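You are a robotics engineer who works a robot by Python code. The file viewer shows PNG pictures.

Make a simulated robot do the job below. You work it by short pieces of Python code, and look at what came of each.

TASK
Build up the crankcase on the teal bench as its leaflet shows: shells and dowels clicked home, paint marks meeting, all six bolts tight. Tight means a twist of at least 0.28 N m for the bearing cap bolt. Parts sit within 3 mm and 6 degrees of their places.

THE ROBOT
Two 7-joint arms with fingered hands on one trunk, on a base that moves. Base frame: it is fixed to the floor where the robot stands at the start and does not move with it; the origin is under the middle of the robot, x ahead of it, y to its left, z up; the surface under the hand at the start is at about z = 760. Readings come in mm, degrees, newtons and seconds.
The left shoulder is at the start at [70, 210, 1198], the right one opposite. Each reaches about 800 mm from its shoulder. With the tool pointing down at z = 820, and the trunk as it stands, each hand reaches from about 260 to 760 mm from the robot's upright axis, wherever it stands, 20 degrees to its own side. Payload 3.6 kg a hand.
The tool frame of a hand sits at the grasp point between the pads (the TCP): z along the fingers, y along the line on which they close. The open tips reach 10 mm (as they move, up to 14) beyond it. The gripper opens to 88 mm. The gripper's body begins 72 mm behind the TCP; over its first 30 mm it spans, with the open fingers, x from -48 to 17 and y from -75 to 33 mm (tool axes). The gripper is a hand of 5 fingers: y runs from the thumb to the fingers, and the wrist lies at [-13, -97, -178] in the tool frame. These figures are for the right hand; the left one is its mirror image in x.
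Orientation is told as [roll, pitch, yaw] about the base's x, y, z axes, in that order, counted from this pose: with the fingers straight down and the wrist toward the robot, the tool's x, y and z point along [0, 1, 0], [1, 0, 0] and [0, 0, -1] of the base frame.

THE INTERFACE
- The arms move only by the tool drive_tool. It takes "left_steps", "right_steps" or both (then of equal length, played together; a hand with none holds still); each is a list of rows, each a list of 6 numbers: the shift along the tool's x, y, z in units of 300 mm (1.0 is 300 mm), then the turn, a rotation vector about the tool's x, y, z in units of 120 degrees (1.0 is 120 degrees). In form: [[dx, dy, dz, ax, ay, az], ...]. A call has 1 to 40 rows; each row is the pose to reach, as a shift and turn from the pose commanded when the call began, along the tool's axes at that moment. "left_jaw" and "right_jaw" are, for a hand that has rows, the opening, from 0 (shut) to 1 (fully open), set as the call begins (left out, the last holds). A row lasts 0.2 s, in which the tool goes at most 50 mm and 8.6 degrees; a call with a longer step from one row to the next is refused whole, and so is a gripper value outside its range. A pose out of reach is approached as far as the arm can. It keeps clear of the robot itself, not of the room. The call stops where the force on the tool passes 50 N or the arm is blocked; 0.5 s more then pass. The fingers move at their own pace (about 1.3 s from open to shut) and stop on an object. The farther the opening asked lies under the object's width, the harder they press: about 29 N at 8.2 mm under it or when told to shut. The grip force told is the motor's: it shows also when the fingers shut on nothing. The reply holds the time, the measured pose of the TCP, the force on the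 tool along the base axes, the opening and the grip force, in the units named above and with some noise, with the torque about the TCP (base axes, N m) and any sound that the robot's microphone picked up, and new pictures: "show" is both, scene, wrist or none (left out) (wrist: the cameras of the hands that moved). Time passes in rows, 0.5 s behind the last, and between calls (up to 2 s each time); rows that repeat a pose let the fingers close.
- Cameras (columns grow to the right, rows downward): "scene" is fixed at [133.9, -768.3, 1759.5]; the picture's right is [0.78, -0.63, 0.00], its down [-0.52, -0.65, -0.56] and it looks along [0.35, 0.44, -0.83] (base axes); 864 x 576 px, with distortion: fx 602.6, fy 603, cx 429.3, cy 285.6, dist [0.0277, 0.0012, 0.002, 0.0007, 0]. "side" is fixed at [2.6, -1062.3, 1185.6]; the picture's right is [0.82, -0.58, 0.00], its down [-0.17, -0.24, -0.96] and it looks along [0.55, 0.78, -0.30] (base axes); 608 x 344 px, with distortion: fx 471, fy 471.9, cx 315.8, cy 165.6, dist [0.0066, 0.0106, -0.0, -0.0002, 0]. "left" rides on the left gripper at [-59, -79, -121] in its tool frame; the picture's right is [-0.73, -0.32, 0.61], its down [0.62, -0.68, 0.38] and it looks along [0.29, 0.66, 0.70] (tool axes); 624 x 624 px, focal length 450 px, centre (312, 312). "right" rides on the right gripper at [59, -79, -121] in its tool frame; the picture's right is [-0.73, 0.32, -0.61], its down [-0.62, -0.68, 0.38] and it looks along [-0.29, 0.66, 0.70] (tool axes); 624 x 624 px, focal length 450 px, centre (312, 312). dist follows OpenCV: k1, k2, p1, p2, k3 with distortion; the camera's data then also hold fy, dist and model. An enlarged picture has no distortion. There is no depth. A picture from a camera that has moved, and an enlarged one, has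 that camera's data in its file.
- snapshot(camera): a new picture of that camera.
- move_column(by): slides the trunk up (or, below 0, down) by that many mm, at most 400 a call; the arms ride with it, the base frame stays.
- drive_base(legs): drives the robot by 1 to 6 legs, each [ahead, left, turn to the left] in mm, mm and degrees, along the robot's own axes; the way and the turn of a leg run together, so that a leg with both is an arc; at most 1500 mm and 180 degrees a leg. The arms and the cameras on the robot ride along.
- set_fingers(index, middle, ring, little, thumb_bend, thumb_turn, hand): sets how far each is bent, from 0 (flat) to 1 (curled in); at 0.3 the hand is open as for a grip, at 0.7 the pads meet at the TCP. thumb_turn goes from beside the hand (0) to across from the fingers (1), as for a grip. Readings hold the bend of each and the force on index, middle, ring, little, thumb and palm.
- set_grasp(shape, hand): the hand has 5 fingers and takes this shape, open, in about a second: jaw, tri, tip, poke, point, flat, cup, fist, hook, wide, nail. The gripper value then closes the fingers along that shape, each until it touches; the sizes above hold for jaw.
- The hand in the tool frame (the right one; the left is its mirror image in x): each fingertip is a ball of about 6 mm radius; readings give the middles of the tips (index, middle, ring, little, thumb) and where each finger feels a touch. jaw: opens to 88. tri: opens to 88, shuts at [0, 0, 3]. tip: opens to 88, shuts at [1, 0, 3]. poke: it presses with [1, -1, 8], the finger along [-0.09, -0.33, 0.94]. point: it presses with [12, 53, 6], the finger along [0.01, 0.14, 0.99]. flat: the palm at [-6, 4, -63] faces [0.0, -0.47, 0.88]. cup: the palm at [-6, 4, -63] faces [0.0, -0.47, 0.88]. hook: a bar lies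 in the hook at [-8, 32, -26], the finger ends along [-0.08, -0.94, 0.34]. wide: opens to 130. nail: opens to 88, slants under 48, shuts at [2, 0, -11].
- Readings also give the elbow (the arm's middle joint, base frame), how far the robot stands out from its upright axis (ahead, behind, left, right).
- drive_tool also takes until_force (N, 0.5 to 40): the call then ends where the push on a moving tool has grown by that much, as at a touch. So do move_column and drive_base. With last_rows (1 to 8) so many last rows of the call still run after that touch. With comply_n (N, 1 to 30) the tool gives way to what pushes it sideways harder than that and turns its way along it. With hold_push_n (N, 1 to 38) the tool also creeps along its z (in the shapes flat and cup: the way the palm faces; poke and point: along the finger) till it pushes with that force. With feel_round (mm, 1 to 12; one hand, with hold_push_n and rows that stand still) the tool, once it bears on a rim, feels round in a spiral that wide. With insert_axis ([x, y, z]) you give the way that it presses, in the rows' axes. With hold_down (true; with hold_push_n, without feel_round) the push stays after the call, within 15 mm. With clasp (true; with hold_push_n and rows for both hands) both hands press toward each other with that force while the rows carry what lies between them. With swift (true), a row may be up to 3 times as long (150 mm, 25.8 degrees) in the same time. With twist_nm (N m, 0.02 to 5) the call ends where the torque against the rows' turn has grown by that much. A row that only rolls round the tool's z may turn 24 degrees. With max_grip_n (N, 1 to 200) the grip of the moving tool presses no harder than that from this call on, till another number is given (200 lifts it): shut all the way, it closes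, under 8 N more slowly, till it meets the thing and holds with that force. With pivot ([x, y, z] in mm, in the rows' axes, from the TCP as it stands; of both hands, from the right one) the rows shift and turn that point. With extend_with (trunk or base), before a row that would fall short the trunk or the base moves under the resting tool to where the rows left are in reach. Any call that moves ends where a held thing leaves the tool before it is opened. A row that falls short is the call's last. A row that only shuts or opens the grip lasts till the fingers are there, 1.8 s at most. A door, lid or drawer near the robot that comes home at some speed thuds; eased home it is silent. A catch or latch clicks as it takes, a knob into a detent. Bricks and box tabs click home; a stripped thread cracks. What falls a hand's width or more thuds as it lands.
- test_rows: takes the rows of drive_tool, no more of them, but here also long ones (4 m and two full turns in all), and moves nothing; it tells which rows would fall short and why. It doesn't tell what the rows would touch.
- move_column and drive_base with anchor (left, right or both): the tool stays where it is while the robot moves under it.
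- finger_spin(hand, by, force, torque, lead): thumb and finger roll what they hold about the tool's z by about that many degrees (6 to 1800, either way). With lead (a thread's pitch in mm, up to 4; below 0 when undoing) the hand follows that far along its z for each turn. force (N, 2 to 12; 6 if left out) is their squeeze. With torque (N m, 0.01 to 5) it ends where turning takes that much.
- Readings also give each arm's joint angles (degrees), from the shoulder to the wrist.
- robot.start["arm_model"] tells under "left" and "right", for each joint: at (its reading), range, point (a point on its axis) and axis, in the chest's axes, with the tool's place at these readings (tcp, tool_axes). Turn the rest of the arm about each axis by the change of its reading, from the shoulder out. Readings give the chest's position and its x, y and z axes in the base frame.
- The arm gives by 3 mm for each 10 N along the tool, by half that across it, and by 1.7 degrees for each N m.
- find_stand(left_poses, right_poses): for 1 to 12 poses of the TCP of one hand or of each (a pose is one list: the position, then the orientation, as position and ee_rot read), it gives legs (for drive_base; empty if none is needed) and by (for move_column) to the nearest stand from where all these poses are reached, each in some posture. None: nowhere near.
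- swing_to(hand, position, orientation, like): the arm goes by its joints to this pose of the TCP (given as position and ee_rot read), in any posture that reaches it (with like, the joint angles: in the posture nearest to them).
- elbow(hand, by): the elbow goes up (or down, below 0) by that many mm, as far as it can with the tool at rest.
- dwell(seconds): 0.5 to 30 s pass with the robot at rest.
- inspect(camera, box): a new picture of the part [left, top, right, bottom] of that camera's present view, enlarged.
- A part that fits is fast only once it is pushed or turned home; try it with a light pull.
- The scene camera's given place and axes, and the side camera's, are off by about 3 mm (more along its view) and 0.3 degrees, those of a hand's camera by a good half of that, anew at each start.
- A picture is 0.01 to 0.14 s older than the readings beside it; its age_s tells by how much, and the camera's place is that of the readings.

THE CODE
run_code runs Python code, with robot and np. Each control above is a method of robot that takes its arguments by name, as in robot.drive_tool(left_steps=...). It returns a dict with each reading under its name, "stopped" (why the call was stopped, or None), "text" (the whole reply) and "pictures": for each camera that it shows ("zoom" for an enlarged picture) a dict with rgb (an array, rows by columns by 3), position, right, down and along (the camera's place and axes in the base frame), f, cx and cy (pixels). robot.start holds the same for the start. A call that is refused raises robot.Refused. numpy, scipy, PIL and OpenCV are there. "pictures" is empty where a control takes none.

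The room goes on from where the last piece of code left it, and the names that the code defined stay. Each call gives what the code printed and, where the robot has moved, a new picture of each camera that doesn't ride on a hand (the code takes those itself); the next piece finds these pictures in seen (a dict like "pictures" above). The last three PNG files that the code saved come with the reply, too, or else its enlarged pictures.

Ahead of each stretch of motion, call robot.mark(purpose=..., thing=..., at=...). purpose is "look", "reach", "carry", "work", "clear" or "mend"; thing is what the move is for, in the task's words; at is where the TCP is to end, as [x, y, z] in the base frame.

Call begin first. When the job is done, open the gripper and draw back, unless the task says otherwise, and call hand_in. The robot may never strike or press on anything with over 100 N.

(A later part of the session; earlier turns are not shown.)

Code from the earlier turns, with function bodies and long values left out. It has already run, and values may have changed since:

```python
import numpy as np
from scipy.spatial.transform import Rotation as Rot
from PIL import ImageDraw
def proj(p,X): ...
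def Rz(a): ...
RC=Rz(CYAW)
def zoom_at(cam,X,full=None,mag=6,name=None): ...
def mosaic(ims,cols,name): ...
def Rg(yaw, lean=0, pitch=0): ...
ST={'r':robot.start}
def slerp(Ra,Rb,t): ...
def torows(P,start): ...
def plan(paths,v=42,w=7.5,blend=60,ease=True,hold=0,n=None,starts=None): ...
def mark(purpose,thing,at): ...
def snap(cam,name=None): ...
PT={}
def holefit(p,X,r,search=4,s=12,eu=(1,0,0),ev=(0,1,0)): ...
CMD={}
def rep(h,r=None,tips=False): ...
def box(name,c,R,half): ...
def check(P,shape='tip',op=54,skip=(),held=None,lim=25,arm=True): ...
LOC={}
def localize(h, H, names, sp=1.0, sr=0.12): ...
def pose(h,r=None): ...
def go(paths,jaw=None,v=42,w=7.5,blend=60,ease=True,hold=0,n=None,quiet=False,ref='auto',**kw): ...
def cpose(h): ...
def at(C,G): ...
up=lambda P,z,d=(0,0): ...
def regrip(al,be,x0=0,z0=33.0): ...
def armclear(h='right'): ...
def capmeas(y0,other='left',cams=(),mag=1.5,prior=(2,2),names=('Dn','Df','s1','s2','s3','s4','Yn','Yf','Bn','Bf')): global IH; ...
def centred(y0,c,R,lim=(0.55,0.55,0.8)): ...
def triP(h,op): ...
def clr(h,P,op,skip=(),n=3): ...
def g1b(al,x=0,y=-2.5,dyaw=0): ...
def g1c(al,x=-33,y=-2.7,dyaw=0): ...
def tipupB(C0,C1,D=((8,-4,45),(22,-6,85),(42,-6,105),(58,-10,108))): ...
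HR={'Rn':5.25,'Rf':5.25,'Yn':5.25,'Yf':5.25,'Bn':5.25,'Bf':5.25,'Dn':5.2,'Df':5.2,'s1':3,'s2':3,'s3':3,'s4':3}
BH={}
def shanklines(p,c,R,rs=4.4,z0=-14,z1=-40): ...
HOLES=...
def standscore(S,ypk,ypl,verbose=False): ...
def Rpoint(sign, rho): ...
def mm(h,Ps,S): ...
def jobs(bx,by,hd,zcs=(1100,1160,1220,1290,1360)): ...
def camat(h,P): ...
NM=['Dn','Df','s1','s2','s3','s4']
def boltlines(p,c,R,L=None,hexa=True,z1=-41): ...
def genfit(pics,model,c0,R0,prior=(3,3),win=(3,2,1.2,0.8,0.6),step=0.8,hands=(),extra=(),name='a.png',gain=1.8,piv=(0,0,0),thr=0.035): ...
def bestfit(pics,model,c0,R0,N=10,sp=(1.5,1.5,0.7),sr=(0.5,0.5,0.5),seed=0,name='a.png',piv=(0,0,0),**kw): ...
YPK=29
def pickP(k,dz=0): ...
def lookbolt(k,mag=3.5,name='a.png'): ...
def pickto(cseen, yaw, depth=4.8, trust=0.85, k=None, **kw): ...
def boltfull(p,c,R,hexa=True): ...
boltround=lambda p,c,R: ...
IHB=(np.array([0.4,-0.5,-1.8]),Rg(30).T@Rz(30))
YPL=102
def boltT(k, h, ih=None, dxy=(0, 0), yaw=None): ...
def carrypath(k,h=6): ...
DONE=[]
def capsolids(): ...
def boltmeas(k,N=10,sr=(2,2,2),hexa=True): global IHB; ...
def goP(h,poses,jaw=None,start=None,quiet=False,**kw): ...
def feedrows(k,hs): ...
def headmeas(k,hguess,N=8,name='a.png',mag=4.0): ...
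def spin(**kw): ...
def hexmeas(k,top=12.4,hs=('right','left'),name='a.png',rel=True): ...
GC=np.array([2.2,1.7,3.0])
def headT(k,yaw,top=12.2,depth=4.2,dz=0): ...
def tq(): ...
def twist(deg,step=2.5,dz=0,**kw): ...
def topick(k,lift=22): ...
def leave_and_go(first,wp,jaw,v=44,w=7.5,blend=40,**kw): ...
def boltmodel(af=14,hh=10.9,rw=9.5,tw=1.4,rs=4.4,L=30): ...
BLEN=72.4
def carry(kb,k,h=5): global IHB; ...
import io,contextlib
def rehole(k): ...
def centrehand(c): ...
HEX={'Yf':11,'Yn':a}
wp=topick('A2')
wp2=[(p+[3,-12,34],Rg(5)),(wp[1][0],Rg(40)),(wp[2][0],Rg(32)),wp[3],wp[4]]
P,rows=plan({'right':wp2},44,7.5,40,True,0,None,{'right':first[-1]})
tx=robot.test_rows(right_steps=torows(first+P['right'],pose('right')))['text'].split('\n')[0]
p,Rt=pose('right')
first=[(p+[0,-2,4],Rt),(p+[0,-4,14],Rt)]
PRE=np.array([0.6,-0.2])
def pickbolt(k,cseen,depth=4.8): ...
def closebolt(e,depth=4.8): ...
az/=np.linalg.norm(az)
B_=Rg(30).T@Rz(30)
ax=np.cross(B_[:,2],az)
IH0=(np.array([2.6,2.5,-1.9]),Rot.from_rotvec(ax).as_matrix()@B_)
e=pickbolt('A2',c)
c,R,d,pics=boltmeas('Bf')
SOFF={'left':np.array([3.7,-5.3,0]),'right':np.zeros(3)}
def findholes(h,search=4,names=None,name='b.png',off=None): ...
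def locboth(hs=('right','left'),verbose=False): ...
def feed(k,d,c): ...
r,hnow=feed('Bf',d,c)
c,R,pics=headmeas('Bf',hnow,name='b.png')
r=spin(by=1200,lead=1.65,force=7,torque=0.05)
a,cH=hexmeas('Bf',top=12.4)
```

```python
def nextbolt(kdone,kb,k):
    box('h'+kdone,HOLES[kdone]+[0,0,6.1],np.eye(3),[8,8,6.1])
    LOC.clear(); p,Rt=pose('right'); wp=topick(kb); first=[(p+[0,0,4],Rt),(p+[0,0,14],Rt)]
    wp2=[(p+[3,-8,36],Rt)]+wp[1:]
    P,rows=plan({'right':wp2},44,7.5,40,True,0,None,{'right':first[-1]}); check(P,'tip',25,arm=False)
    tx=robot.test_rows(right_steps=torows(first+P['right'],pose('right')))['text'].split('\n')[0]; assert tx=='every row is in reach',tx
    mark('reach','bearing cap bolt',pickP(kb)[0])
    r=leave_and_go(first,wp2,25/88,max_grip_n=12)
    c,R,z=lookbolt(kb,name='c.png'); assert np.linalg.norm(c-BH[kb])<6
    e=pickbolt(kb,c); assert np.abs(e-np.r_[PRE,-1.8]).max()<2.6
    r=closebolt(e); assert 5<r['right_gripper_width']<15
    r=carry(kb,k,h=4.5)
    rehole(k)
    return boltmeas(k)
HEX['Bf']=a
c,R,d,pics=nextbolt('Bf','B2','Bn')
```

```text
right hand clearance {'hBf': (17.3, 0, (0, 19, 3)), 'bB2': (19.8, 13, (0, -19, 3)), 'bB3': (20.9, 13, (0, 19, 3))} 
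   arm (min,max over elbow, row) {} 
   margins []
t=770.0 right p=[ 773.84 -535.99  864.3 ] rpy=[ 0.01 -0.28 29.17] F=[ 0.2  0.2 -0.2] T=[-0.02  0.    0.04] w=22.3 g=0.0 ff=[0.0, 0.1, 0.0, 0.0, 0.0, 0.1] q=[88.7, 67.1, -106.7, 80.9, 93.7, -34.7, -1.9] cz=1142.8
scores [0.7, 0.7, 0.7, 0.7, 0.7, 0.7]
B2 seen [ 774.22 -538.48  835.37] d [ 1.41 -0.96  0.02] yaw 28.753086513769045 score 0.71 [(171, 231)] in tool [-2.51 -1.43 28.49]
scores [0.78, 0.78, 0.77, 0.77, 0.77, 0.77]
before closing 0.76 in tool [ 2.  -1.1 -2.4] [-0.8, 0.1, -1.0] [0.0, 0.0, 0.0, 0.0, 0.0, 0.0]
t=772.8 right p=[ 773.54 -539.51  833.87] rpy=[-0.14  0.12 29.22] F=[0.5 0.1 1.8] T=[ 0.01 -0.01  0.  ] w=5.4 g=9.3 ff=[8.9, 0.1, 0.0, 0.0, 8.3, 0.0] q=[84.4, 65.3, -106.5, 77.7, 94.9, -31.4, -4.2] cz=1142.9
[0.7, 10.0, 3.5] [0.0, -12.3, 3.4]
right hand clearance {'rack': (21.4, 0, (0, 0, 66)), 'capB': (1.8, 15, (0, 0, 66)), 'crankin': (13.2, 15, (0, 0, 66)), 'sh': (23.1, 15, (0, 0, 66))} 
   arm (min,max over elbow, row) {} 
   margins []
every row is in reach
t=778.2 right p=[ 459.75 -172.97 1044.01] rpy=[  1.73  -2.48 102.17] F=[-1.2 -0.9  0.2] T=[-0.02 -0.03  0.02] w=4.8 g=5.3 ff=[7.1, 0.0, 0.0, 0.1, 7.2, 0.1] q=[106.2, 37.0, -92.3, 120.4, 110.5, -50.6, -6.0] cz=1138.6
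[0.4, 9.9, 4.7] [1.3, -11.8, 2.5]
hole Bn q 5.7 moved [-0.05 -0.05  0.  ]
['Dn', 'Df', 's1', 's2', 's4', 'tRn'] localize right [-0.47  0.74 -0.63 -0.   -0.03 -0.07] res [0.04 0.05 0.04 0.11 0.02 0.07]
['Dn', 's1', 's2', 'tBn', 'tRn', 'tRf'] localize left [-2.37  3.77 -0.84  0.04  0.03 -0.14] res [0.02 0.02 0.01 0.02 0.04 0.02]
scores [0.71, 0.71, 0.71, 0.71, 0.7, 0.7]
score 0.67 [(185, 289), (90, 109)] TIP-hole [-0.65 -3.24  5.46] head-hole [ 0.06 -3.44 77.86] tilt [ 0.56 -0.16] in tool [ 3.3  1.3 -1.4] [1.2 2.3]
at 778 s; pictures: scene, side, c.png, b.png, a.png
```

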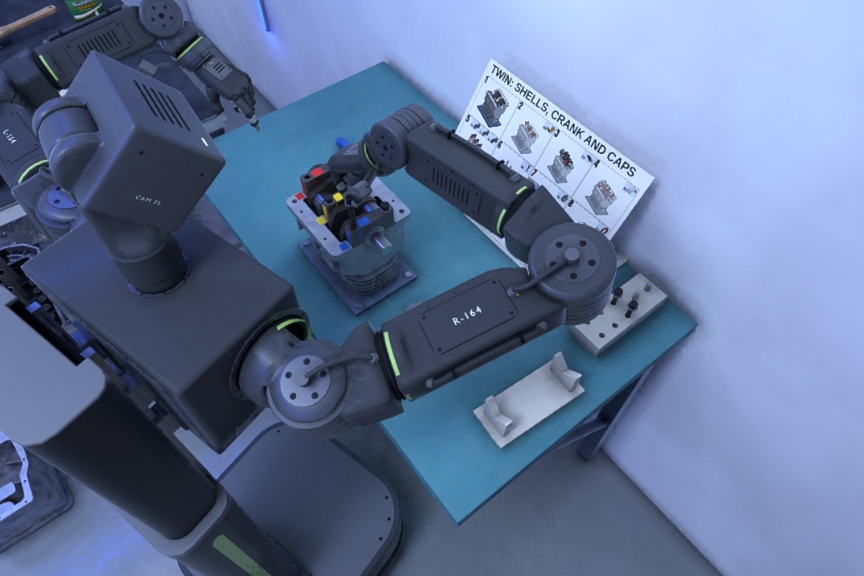

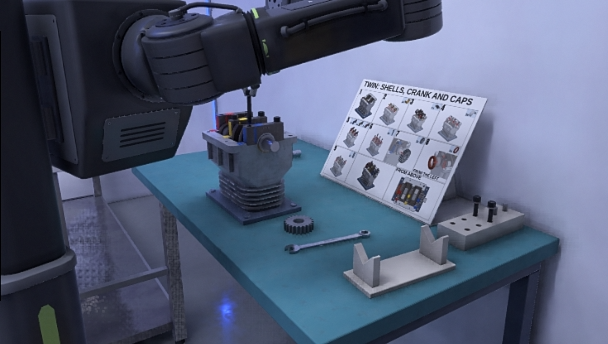

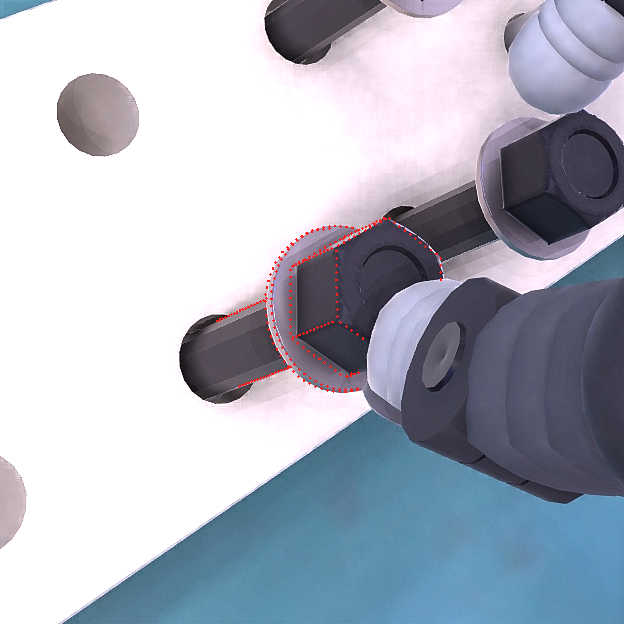

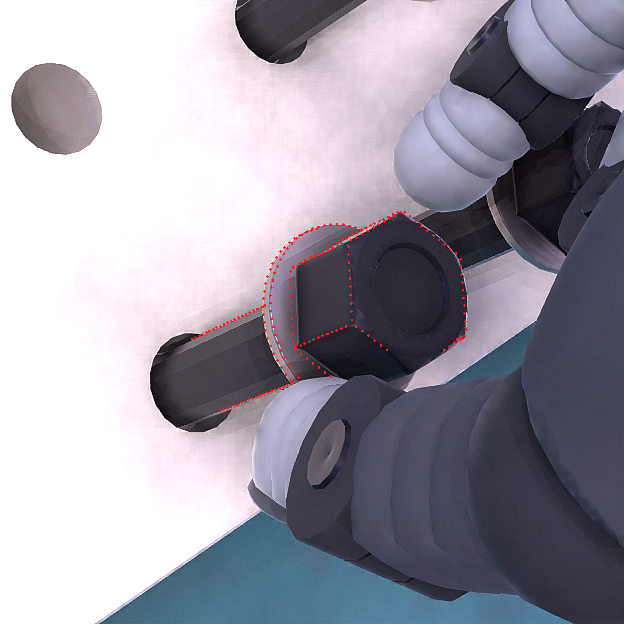

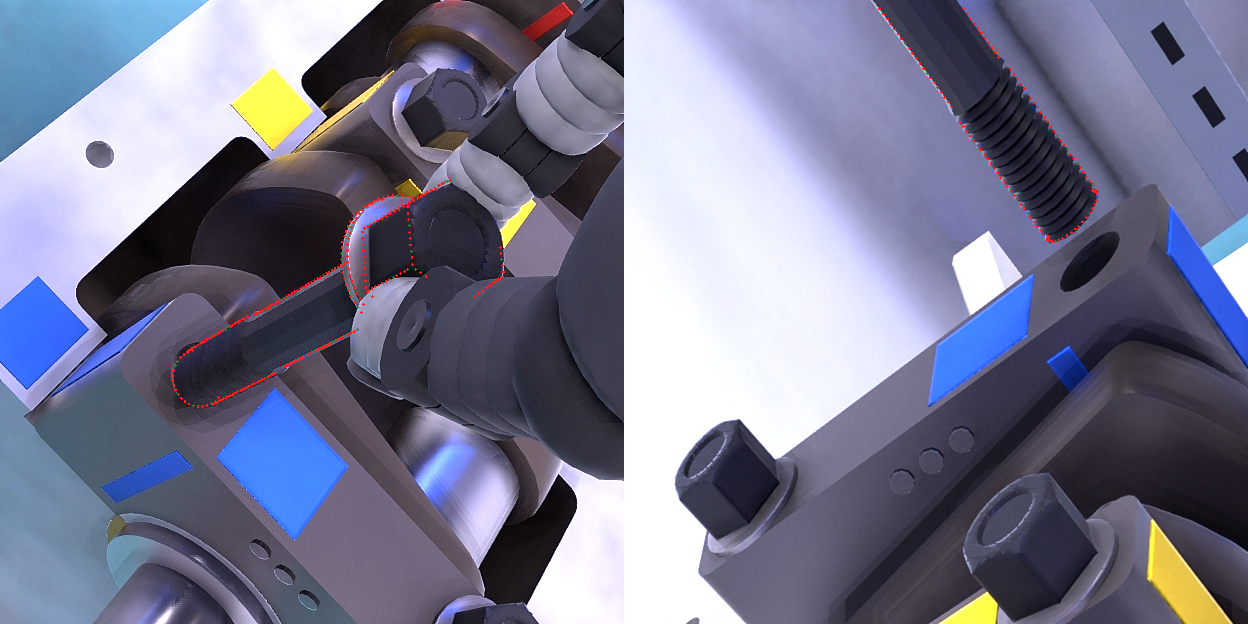

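```python
def seatbolt(k,c,d,by=1185):
    if np.linalg.norm(d[:2])>1.6:
        p,Rt=pose('right'); r=go({'right':[(p-RC@np.array([d[0],d[1],d[2]-2.4]),Rt)]},v=3,ref='meas',until_force=3,quiet=True)
        c,R,d,pics=boltmeas(k,N=6); assert np.linalg.norm(d[:2])<2.0
    r,hnow=feed(k,d,c)
    assert hnow<-45
    DONE.append(k); c,R,pics=headmeas(k,hnow,name='b.png')
    assert 17<(c-HOLES[k])[2]<19.3
    p,Rt=pose('right'); e=Rt.T@(c-p)
    if np.linalg.norm(e[:2]-[1.5,1.2])>2.2: goP('right',[(p+Rt@np.r_[e[:2]-[1.8,1.5],0]*0.85,Rt)])
    mark('work','bearing cap bolt',pose('right')[0]-[0,0,5.8])
    r=spin(by=by,lead=1.65,force=7,torque=0.05)
    a,cH=hexmeas(k,top=12.3); HEX[k]=a; return a,cH
a,cH=seatbolt('Bn',c,d)
```

```text
['Dn', 'Df', 's1', 's2', 's4', 'tRn'] localize right [-0.88  0.21 -1.08 -0.05 -0.03 -0.09] res [0.06 0.04 0.04 0.1  0.01 0.05]
['Dn', 's1', 's2', 'tRn', 'tRf'] localize left [-2.33  3.75 -0.79  0.03  0.02 -0.15] res [0.01 0.04 0.01 0.05 0.02]
scores [0.73, 0.73, 0.73, 0.72, 0.72, 0.56]
score 0.74 [(203, 273), (99, 127)] TIP-hole [0.2  0.68 1.72] head-hole [ 0.77 -0.07 74.12] tilt [ 0.46 -0.59] in tool [ 3.   1.2 -1.3] [1.4 1.9]
t=783.9 right p=[ 459.89 -169.7   986.63] rpy=[  0.19   0.15 102.1 ] F=[ 0.6  1.2 -0.7] T=[ 0.    0.01 -0.03] w=4.2 g=5.2 ff=[8.0, 0.0, 0.1, 0.0, 6.4, 0.1] q=[102.8, 34.8, -99.2, 122.3, 99.2, -45.9, -2.0] cz=1142.8
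   >> stopped in row 20 (right hand): the force on the tool changed by as much as was asked; the commanded pose now lies on the row's line, as far along as the tool got
went -54.2 tip now about -52.5
['Dn', 'Df', 's1', 's2', 'tRn'] localize right [-1.18  1.4  -0.13  0.04 -0.06  0.  ] res [0.05 0.06 0.02 0.09 0.03]
['Dn', 's1', 's2', 'tRn', 'tRf'] localize left [-2.37  3.68 -0.92  0.03  0.03 -0.14] res [0.02 0.02 0.01 0.05 0.02]
scores [0.55, 0.55, 0.55, 0.48, 0.48, 0.46]
score 0.54 [(43, 59), (29, 62)] head-hole [ 1.31 -0.88 17.87] GAP under washer 5.07 in tool [ 1.4 -0.  -0.1]
t=862.6 right p=[ 465.37 -158.57  980.73] rpy=[ -0.13  -0.04 121.81] F=[0.1 0.2 0.8] T=[ 0.01 -0.01  0.01] w=32.8 g=0.0 ff=[0.0, 0.0, 0.1, 0.1, 0.0, 0.1] q=[94.6, 30.4, -91.4, 112.0, 112.0, -56.3, -31.4] cz=1138.3
  tips [[-0.1, 21.0, 3.2], [-7.1, -3.3, -40.2], [-20.5, -5.8, -47.1], [-30.9, -6.7, -52.1], [0.0, -22.7, 2.1]] bend [0.56, 0.93, 0.95, 0.96, 0.54, 1.0]
   >> fingers rolled: 1177.0
   >> strokes: 26
   >> stopped: it turns too hard, or the strokes slip, at about 0.00 N m
['s1', 's2', 's3', 's4'] localize right [-0.64  1.42  0.35  0.04 -0.08  0.05] res [0.08 0.06 0.06 0.01]
['Dn', 's1', 's2', 'tRn', 'tRf'] localize left [-2.4   3.64 -0.86  0.02  0.01 -0.14] res [0.02 0.02 0.01 0.05 0.02]
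HEX flats at 11.0 scores [(0.6, 11), (0.57, 12), (0.57, 13), (0.56, 7), (0.51, 28)] top-hole [ 0.01  0.76 12.39] in tool [12.6 -4.6 -0.3]
at 863 s; pictures: scene, side, b.png, a.png
```

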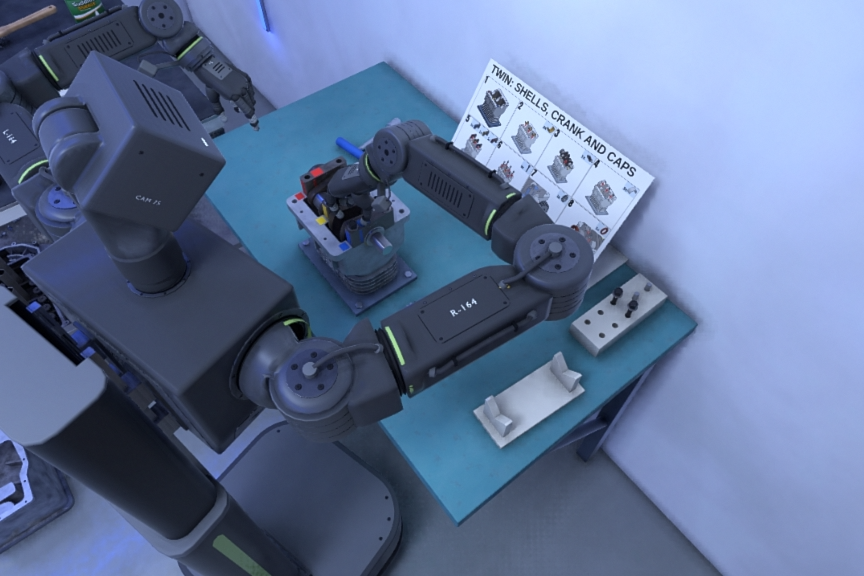

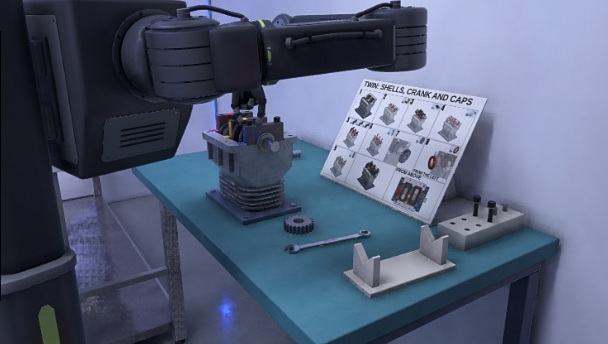

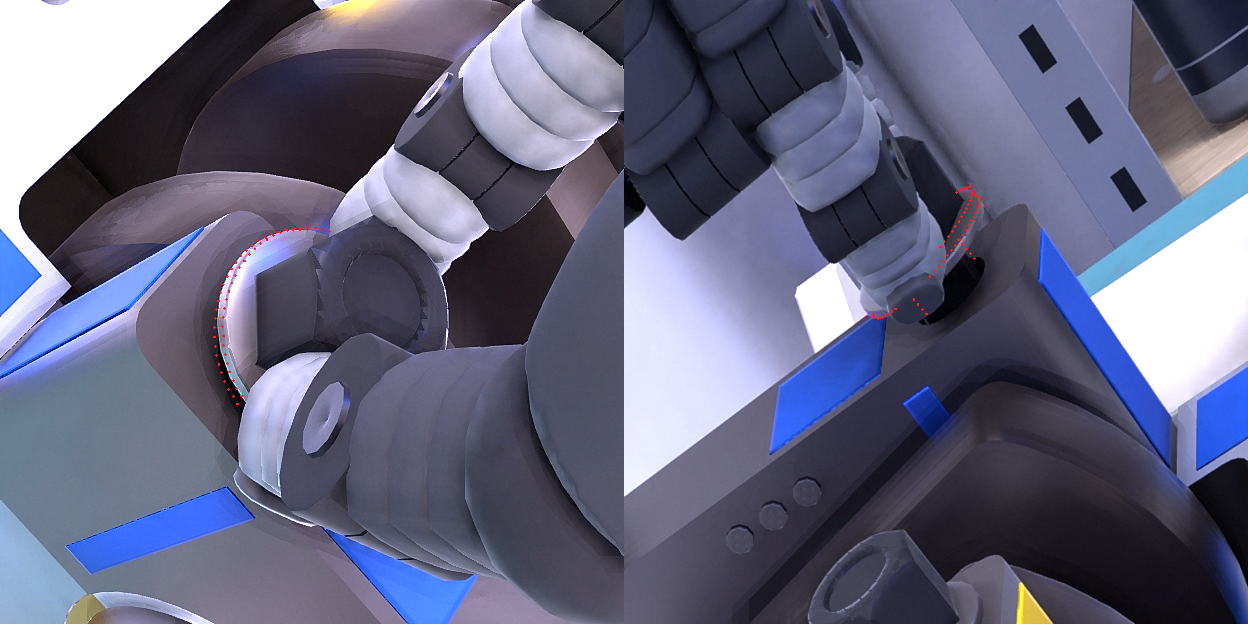

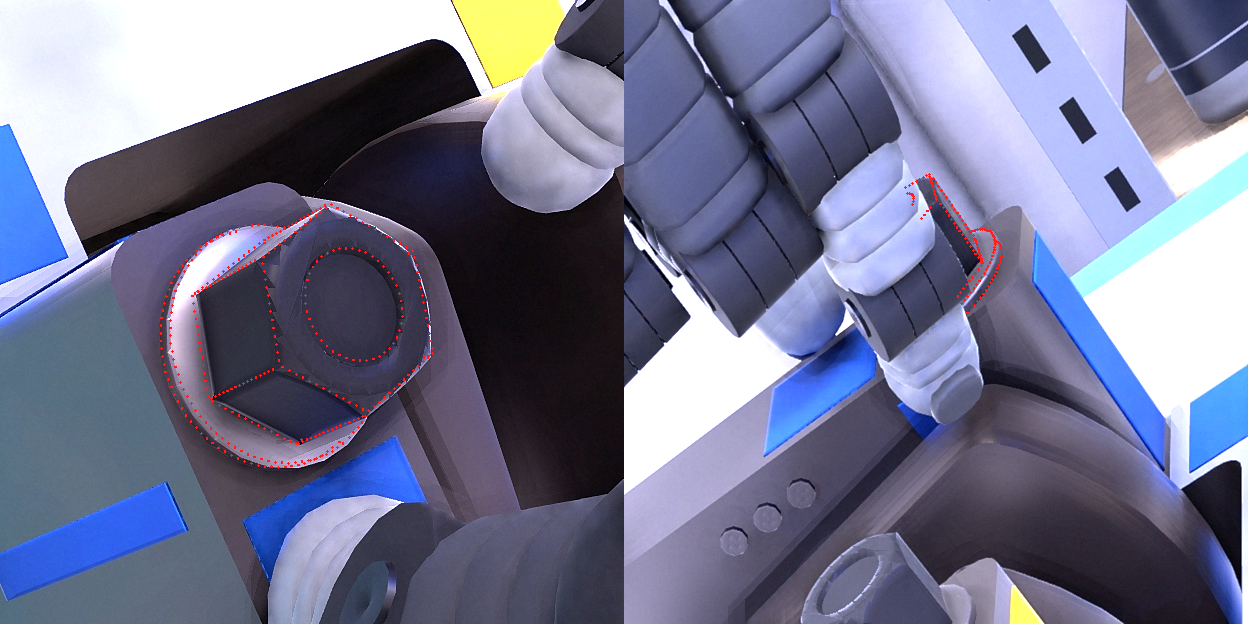

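```python
c,R,d,pics=nextbolt('Bn','A3','Rf')
```

```text
right hand clearance {'hBn': (20.3, 0, (0, 19, 3)), 'bA3': (19.8, 15, (0, -19, 3))} 
   arm (min,max over elbow, row) {} 
   margins []
t=867.4 right p=[ 809.91 -499.98  863.78] rpy=[ 0.21  0.01 29.04] F=[0.4 0.3 0.1] T=[-0.01  0.03  0.  ] w=24.9 g=0.1 ff=[0.0, 0.1, 0.1, 0.0, 0.1, 0.0] q=[87.9, 57.5, -105.0, 70.8, 96.8, -36.7, -3.0] cz=1135.5
scores [0.66, 0.65, 0.65, 0.64, 0.64, 0.63]
A3 seen [ 809.83 -503.62  835.49] d [ 1.   -1.7   0.03] yaw 29.829416429027123 score 0.64 [(150, 224)] in tool [-3.19 -2.82 28.37]
scores [0.74, 0.73, 0.73, 0.73, 0.73, 0.68]
before closing 0.72 in tool [-1.1 -1.1 -3. ] [0.3, -0.4, -0.3] [0.0, 0.1, 0.0, 0.0, 0.0, 0.0]
t=870.0 right p=[ 809.54 -504.44  833.43] rpy=[-0.16 -0.08 29.49] F=[-0.8  0.6 -0.2] T=[-0.03  0.02 -0.02] w=9.8 g=12.4 ff=[11.1, 0.1, 0.0, 0.0, 11.5, 0.0] q=[83.7, 56.6, -104.2, 68.5, 97.5, -33.4, -5.6] cz=1135.5
[0.5, 11.2, 3.1] [0.2, -10.9, 3.0]
right hand clearance {'rack': (20.4, 0, (0, 0, 66)), 'bB3': (23.2, 0, (0, 0, 66)), 'hBf': (24.5, 13, (0, 0, 66)), 'hYf': (8.4, 15, (0, 0, 66)), 'crankin': (11.1, 18, (0, 0, 66)), 'capY': (17.3, 15, (0, 0, 66)), 'capR': (2.0, 18, (0, 0, 66)), 'kflange': (18.2, 18, (0, 0, 66)), 'sh': (24.0, 18, (0, 0, 66))} 
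   arm (min,max over elbow, row) {} 
   margins []
every row is in reach
t=876.2 right p=[ 529.7   -24.59 1042.34] rpy=[  1.49  -2.1  102.06] F=[ 0.1 -0.8 -0.1] T=[-0.03  0.03 -0.01] w=8.5 g=5.8 ff=[5.5, 0.1, 0.0, 0.1, 5.6, 0.0] q=[100.4, 8.5, -89.1, 80.3, 112.5, -56.8, -18.3] cz=1137.2
[0.8, 11.2, 2.1] [1.8, -11.4, 2.7]
hole Rf q 6.0 moved [-0.25  0.19  0.  ]
['Dn', 's3', 'tRn'] localize right [-0.46  2.55  1.11 -0.01  0.06 -0.03] res [0.04 0.02 0.07]
['Dn', 's1', 's2', 'tRn', 'tRf'] localize left [-2.26  3.62 -0.89  0.05  0.12 -0.13] res [0.01 0.01 0.01 0.03 0.  ]
scores [0.67, 0.66, 0.66, 0.63, 0.58, 0.54]
score 0.67 [(174, 258), (197, 289)] TIP-hole [-4.48 -0.79  3.73] head-hole [ 1.59 -1.4  75.87] tilt [ 4.8  -0.48] in tool [-0.5  2.8 -1.4] [-3.1  0.4]
at 876 s; pictures: scene, side, c.png, b.png, a.png
```

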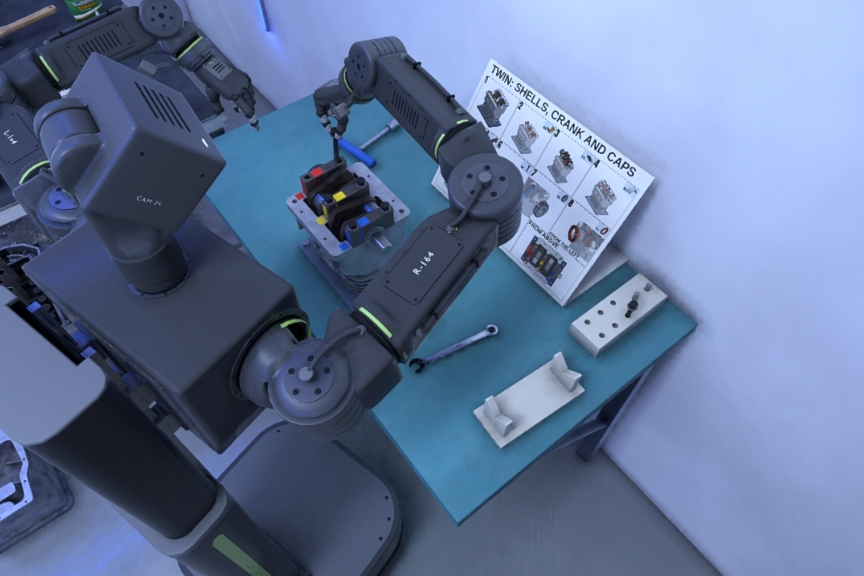

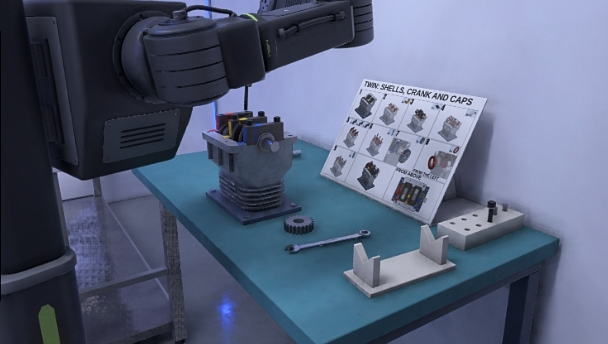

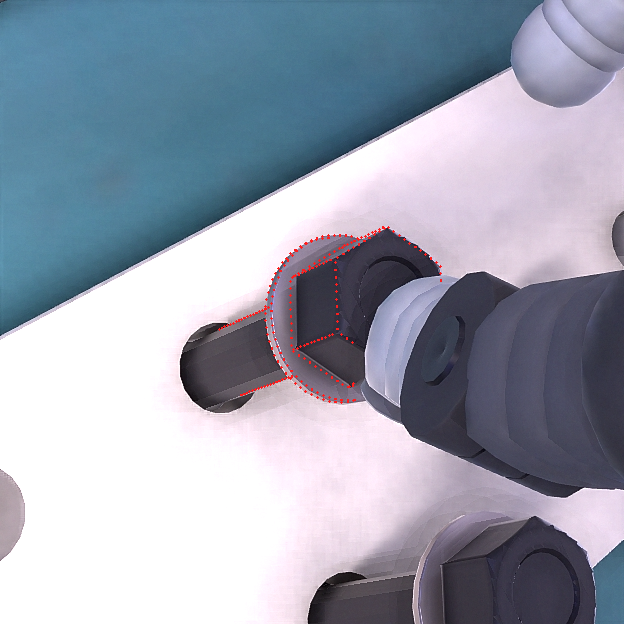

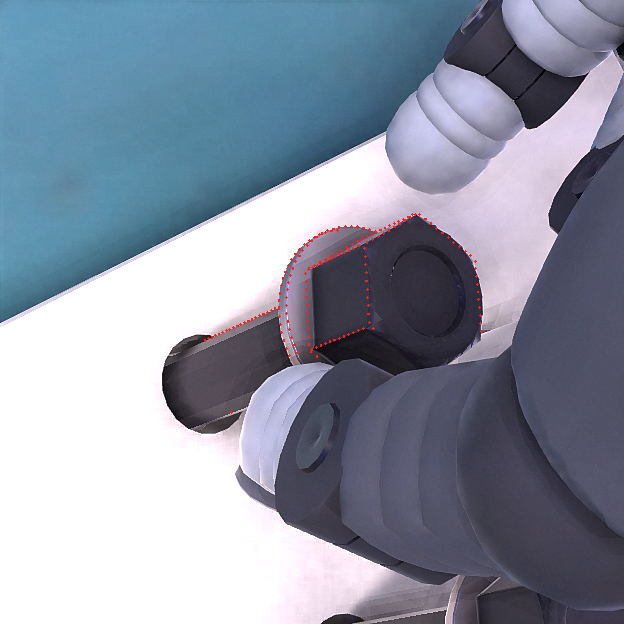

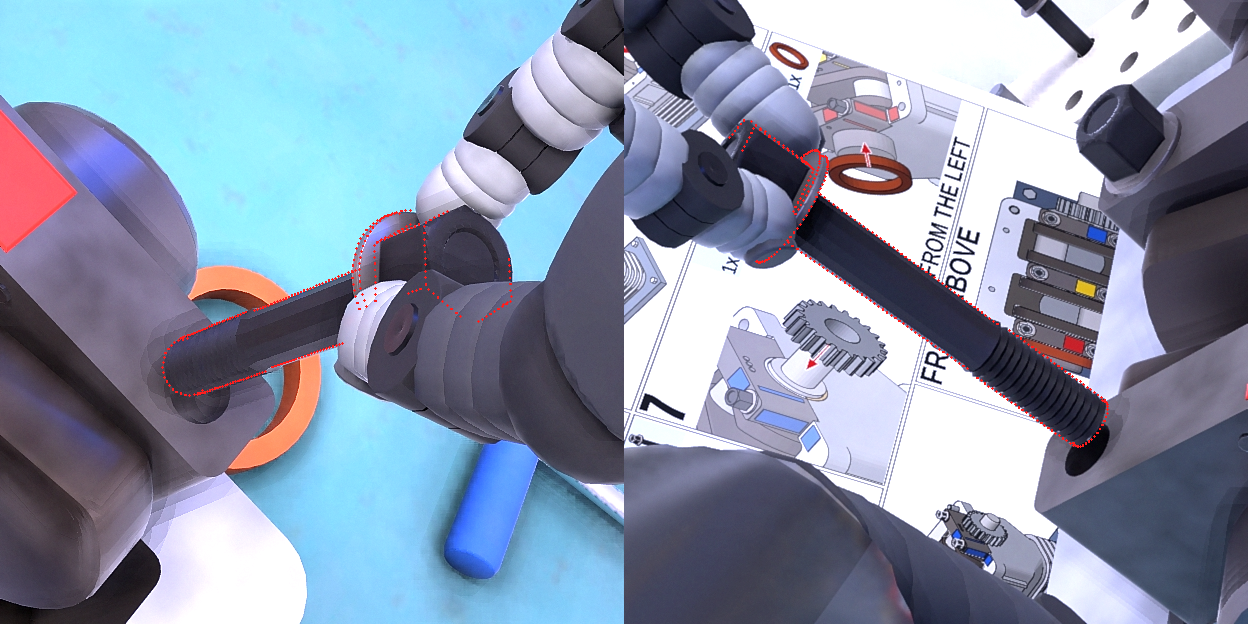

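```python
r=go({'right':[boltT('Rf',2.8)]},v=4,w=1.8,ref='meas',until_force=3,quiet=True)
c,R,d,pics=boltmeas('Rf',N=6)
assert np.linalg.norm(d[:2])<3.5 and d[2]>1
a,cH=seatbolt('Rf',c,d,by=1030)
```

```text
['Dn', 's3', 'tRn'] localize right [-0.62  0.9   0.28 -0.02  0.05 -0.03] res [0.03 0.02 0.06]
['Dn', 's1', 's2', 'tRn', 'tRf'] localize left [-2.3   3.63 -0.88  0.03  0.11 -0.13] res [0.01 0.01 0.01 0.01 0.01]
scores [0.75, 0.74, 0.74, 0.73, 0.52, 0.46]
score 0.75 [(178, 244), (218, 277)] TIP-hole [ 0.63 -1.19  3.06] head-hole [ 0.51 -0.08 75.45] tilt [-0.09  0.88] in tool [-1.2  3.2 -1.5] [-3.1  1.5]
t=882.4 right p=[528.16 -22.29 984.87] rpy=[ -0.02   0.25 102.16] F=[-1.3 -1.4  0.8] T=[-0.02  0.    0.01] w=8.8 g=7.0 ff=[7.0, 0.0, 0.0, 0.0, 8.3, 0.0] q=[96.6, 7.3, -93.9, 81.7, 107.1, -52.3, -17.3] cz=1137.8
   >> stopped in row 21 (right hand): the force on the tool changed by as much as was asked; the commanded pose now lies on the row's line, as far along as the tool got
went -57.2 tip now about -54.1
['Dn', 's3', 'tRn'] localize right [-0.9   2.47 -0.03 -0.    0.01 -0.01] res [0.02 0.02 0.03]
['Dn', 's1', 's2', 'tRn'] localize left [-2.21  3.69 -0.97  0.02  0.08 -0.15] res [0.02 0.03 0.   0.01]
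scores [0.77, 0.77, 0.76, 0.75, 0.74, 0.74]
score 0.76 [(42, 44), (38, 51)] head-hole [ 0.25  0.59 18.01] GAP under washer 5.21 in tool [-0.2  1.8 -1.6]
t=930.1 right p=[527.77 -21.69 979.1 ] rpy=[ -0.09   0.19 102.2 ] F=[-0.2  0.1 -0.3] T=[ 0.    0.02 -0.02] w=16.4 g=0.0 ff=[0.1, 0.0, 0.1, 0.1, 0.0, 0.0] q=[96.1, 7.3, -94.1, 81.8, 106.6, -51.9, -17.3] cz=1137.8
  tips [[4.3, 14.9, 2.6], [-7.1, -2.1, -43.1], [-21.2, -4.1, -49.5], [-31.4, -5.8, -55.2], [-1.9, -16.0, 2.7]] bend [0.62, 0.95, 0.97, 0.98, 0.65, 1.0]
   >> fingers rolled: 1028.0
   >> strokes: 24
['Dn', 's3', 'tRn'] localize right [ 0.06  1.31  0.8  -0.03  0.05 -0.05] res [0.04 0.03 0.07]
['Dn', 's1', 's2', 'tRn'] localize left [-2.33  3.64 -0.85  0.04  0.09 -0.13] res [0.01 0.01 0.01 0.02]
HEX flats at 7.8 scores [(0.58, 8), (0.58, 10), (0.57, 59), (0.55, 15), (0.52, 24)] top-hole [ 0.35  0.7  12.68] in tool [-0.5  1.5 -1.1]
at 930 s; pictures: scene, side, b.png, a.png
```

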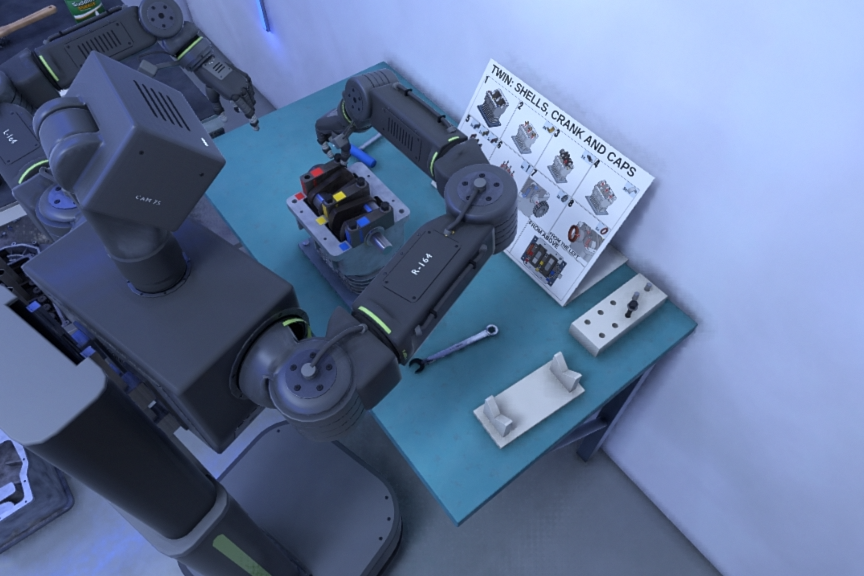

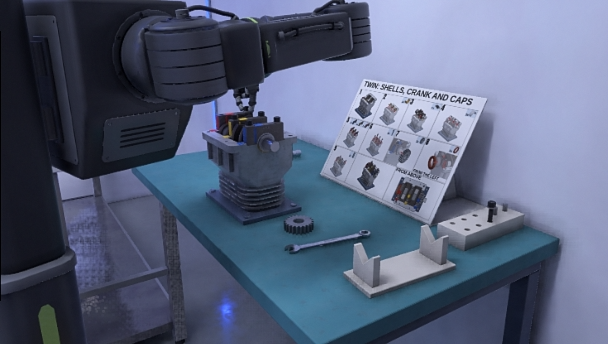

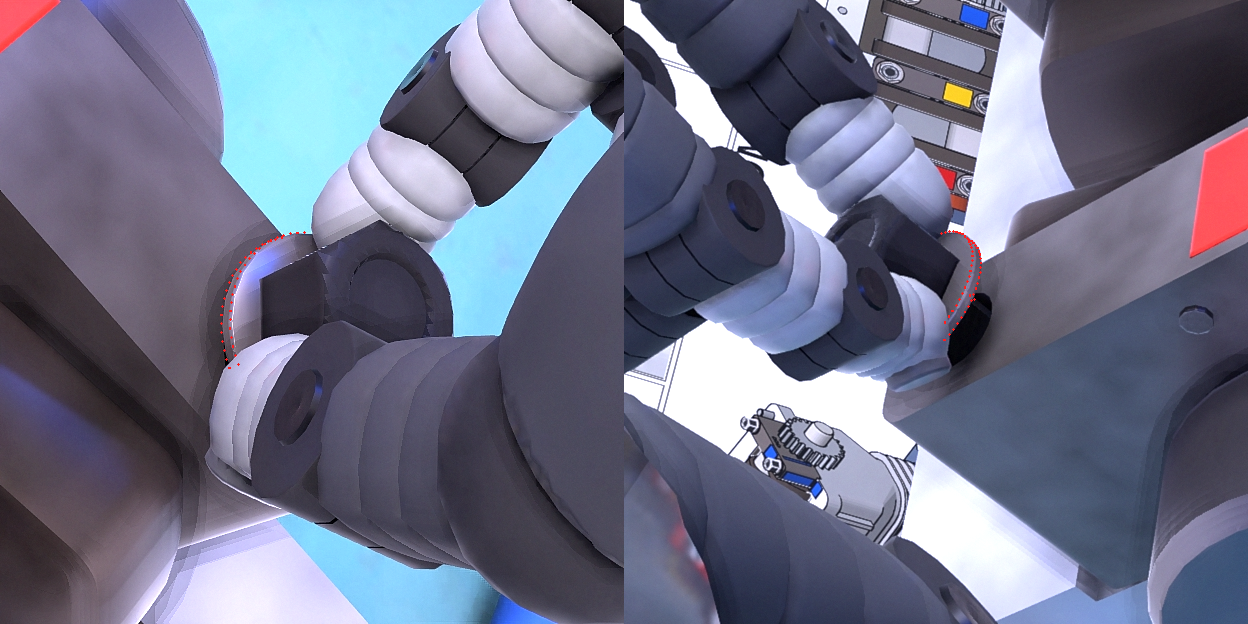

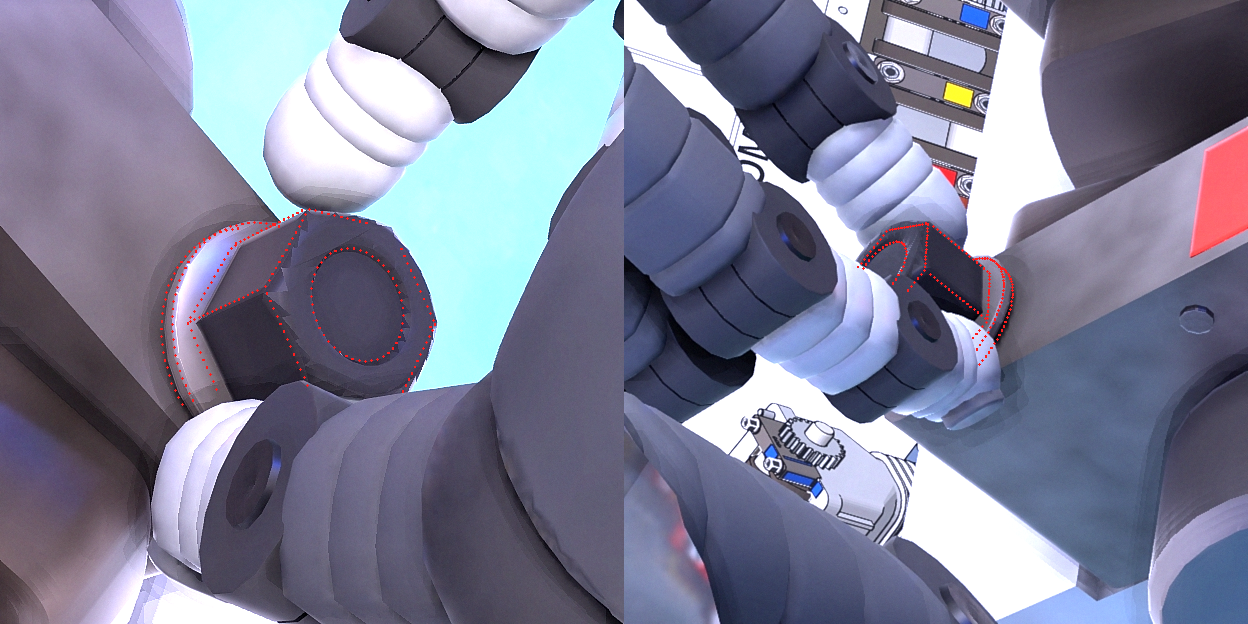

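```python
r=spin(by=135,force=8)
a,cH=hexmeas('Rf',top=12.3); HEX['Rf']=a
```

```text
t=941.2 right p=[527.77 -21.69 978.85] rpy=[ -0.09   0.19 102.2 ] F=[0.  0.3 0.4] T=[ 0.05 -0.02 -0.02] w=18.9 g=0.0 ff=[0.0, 0.0, 0.1, 0.1, 0.0, 0.1] q=[96.1, 7.3, -94.1, 81.8, 106.6, -51.8, -17.3] cz=1137.8
  tips [[4.3, 14.9, 2.6], [-7.1, -2.1, -43.1], [-20.8, -4.5, -49.7], [-31.5, -4.2, -55.0], [-3.2, -16.2, 2.8]] bend [0.62, 0.96, 0.97, 0.98, 0.64, 1.0]
   >> fingers rolled: 134.0
   >> strokes: 4
['Dn', 's3', 'tRn'] localize right [ 0.03  1.31  0.92 -0.02  0.04 -0.04] res [0.03 0.02 0.06]
['Dn', 's1', 's2', 'tRn'] localize left [-2.24  3.61 -1.01  0.03  0.07 -0.13] res [0.01 0.01 0.01 0.01]
HEX flats at 28.7 scores [(0.59, 29), (0.59, 28), (0.58, 28), (0.56, 30), (0.53, 55)] top-hole [ 0.2   0.46 12.55] in tool [-0.3  1.3 -1.2]
at 941 s; pictures: scene, side, a.png
```

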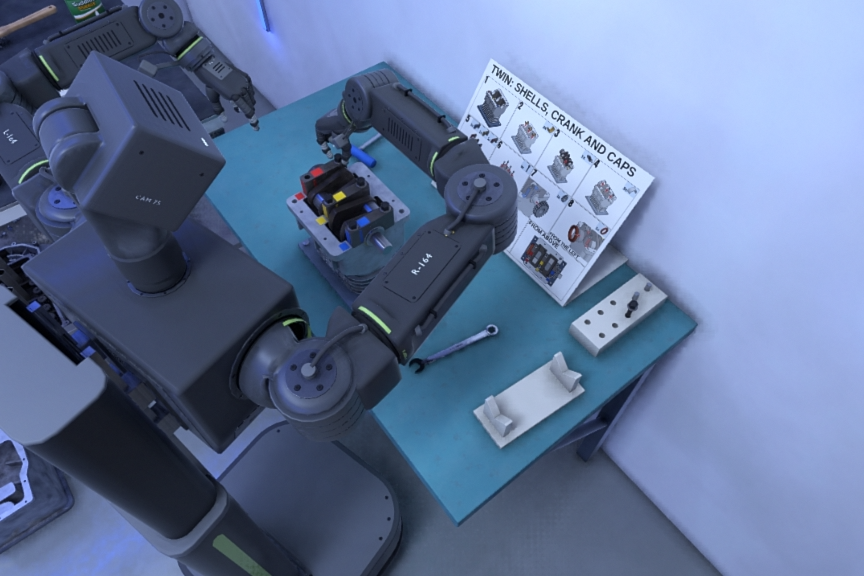

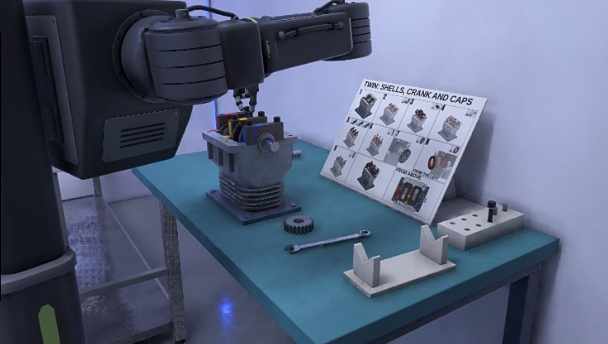

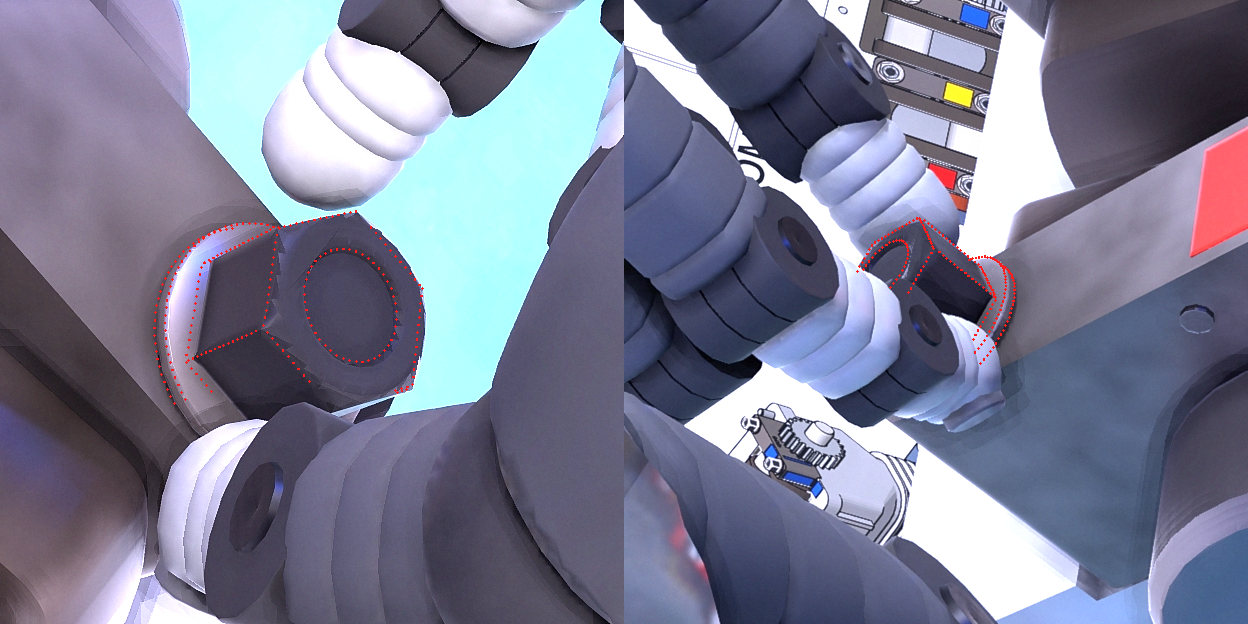

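```python
r=spin(by=70,force=10)
a,cH=hexmeas('Rf',top=12.3); HEX['Rf']=a
```

```text
t=948.6 right p=[527.71 -21.79 978.89] rpy=[ -0.08   0.19 102.2 ] F=[-0.6  0.2  0. ] T=[0.   0.04 0.  ] w=18.1 g=0.1 ff=[0.0, 0.0, 0.0, 0.0, 0.1, 0.0] q=[96.1, 7.3, -94.1, 81.8, 106.6, -51.8, -17.3] cz=1137.8
  tips [[3.5, 15.7, 3.4], [-7.1, -2.1, -43.9], [-20.8, -4.5, -49.7], [-29.7, -6.6, -54.5], [-1.8, -15.7, 3.2]] bend [0.61, 0.96, 0.97, 0.98, 0.63, 1.0]
   >> fingers rolled: 75.0
   >> strokes: 2
['Dn', 's3', 'tRn'] localize right [ 0.08  1.41  0.74 -0.02  0.09 -0.03] res [0.04 0.02 0.07]
['Dn', 's1', 's2', 'tRn'] localize left [-2.36  3.84 -0.72  0.05  0.11 -0.12] res [0.01 0.01 0.01 0.02]
HEX flats at 55.3 scores [(0.65, 55), (0.63, 54), (0.63, 56), (0.62, 56), (0.58, 49)] top-hole [ 0.34  0.42 11.99] in tool [-0.4  1.3 -0.7]
at 949 s; pictures: scene, side, a.png
```

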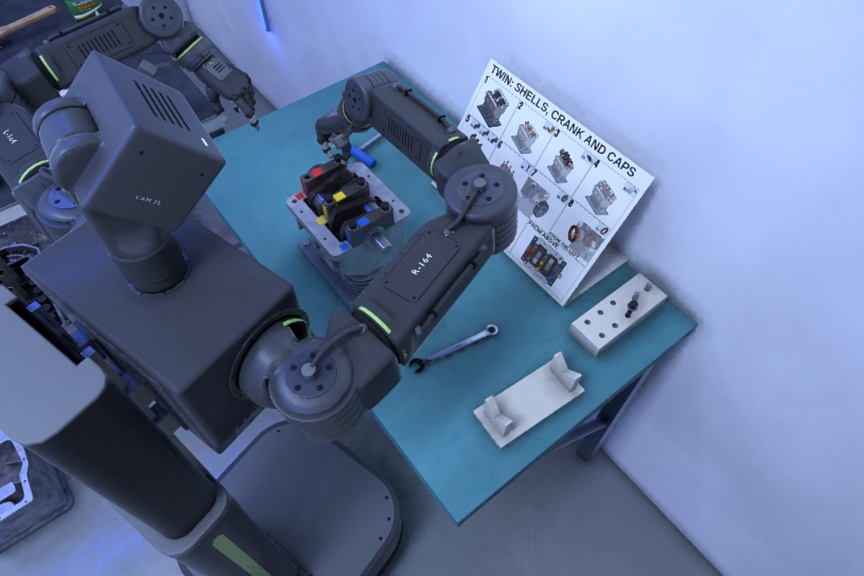

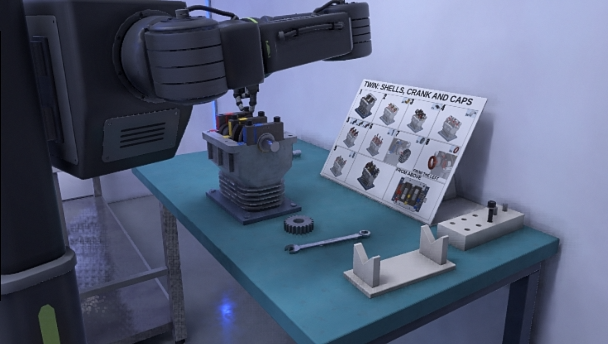

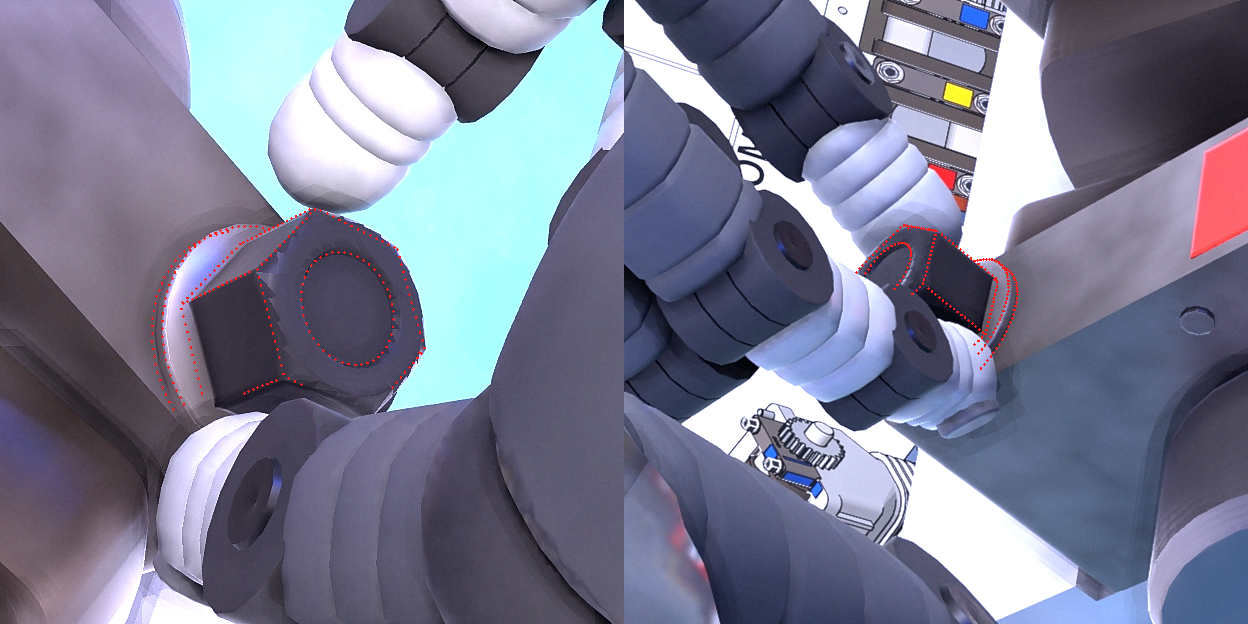

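```python
r=spin(by=85,force=10)
a,cH=hexmeas('Rf',top=12.2); HEX['Rf']=a
```

```text
t=957.9 right p=[528.12 -21.82 979.51] rpy=[ -0.23  -0.06 102.06] F=[ 0.  -0.4  0.1] T=[ 0.01 -0.02 -0.02] w=18.9 g=0.1 ff=[0.0, 0.1, 0.0, 0.1, 0.0, 0.1] q=[96.1, 7.5, -94.2, 82.2, 106.2, -51.4, -16.9] cz=1137.8
  tips [[1.6, 14.2, 2.5], [-7.4, -1.7, -42.5], [-21.4, -6.5, -49.5], [-31.1, -5.3, -53.7], [-3.2, -17.1, 2.0]] bend [0.62, 0.95, 0.97, 0.98, 0.62, 1.0]
   >> fingers rolled: 61.0
   >> strokes: 3
   >> stopped: it turns too hard, or the strokes slip, at about 0.15 N m
['Dn', 's3', 'tRn'] localize right [-0.62  1.6  -0.98 -0.02 -0.02  0.01] res [0.06 0.03 0.07]
['Dn', 's1', 's2', 'tRn'] localize left [-2.17  3.57 -0.97  0.03  0.15 -0.15] res [0.01 0.04 0.01 0.03]
HEX flats at 25.0 scores [(0.6, 25), (0.6, 25), (0.6, 25), (0.58, 29), (0.57, 55)] top-hole [ 0.23  0.51 11.98] in tool [-0.3  1.3 -0.9]
at 958 s; pictures: scene, side, a.png
```

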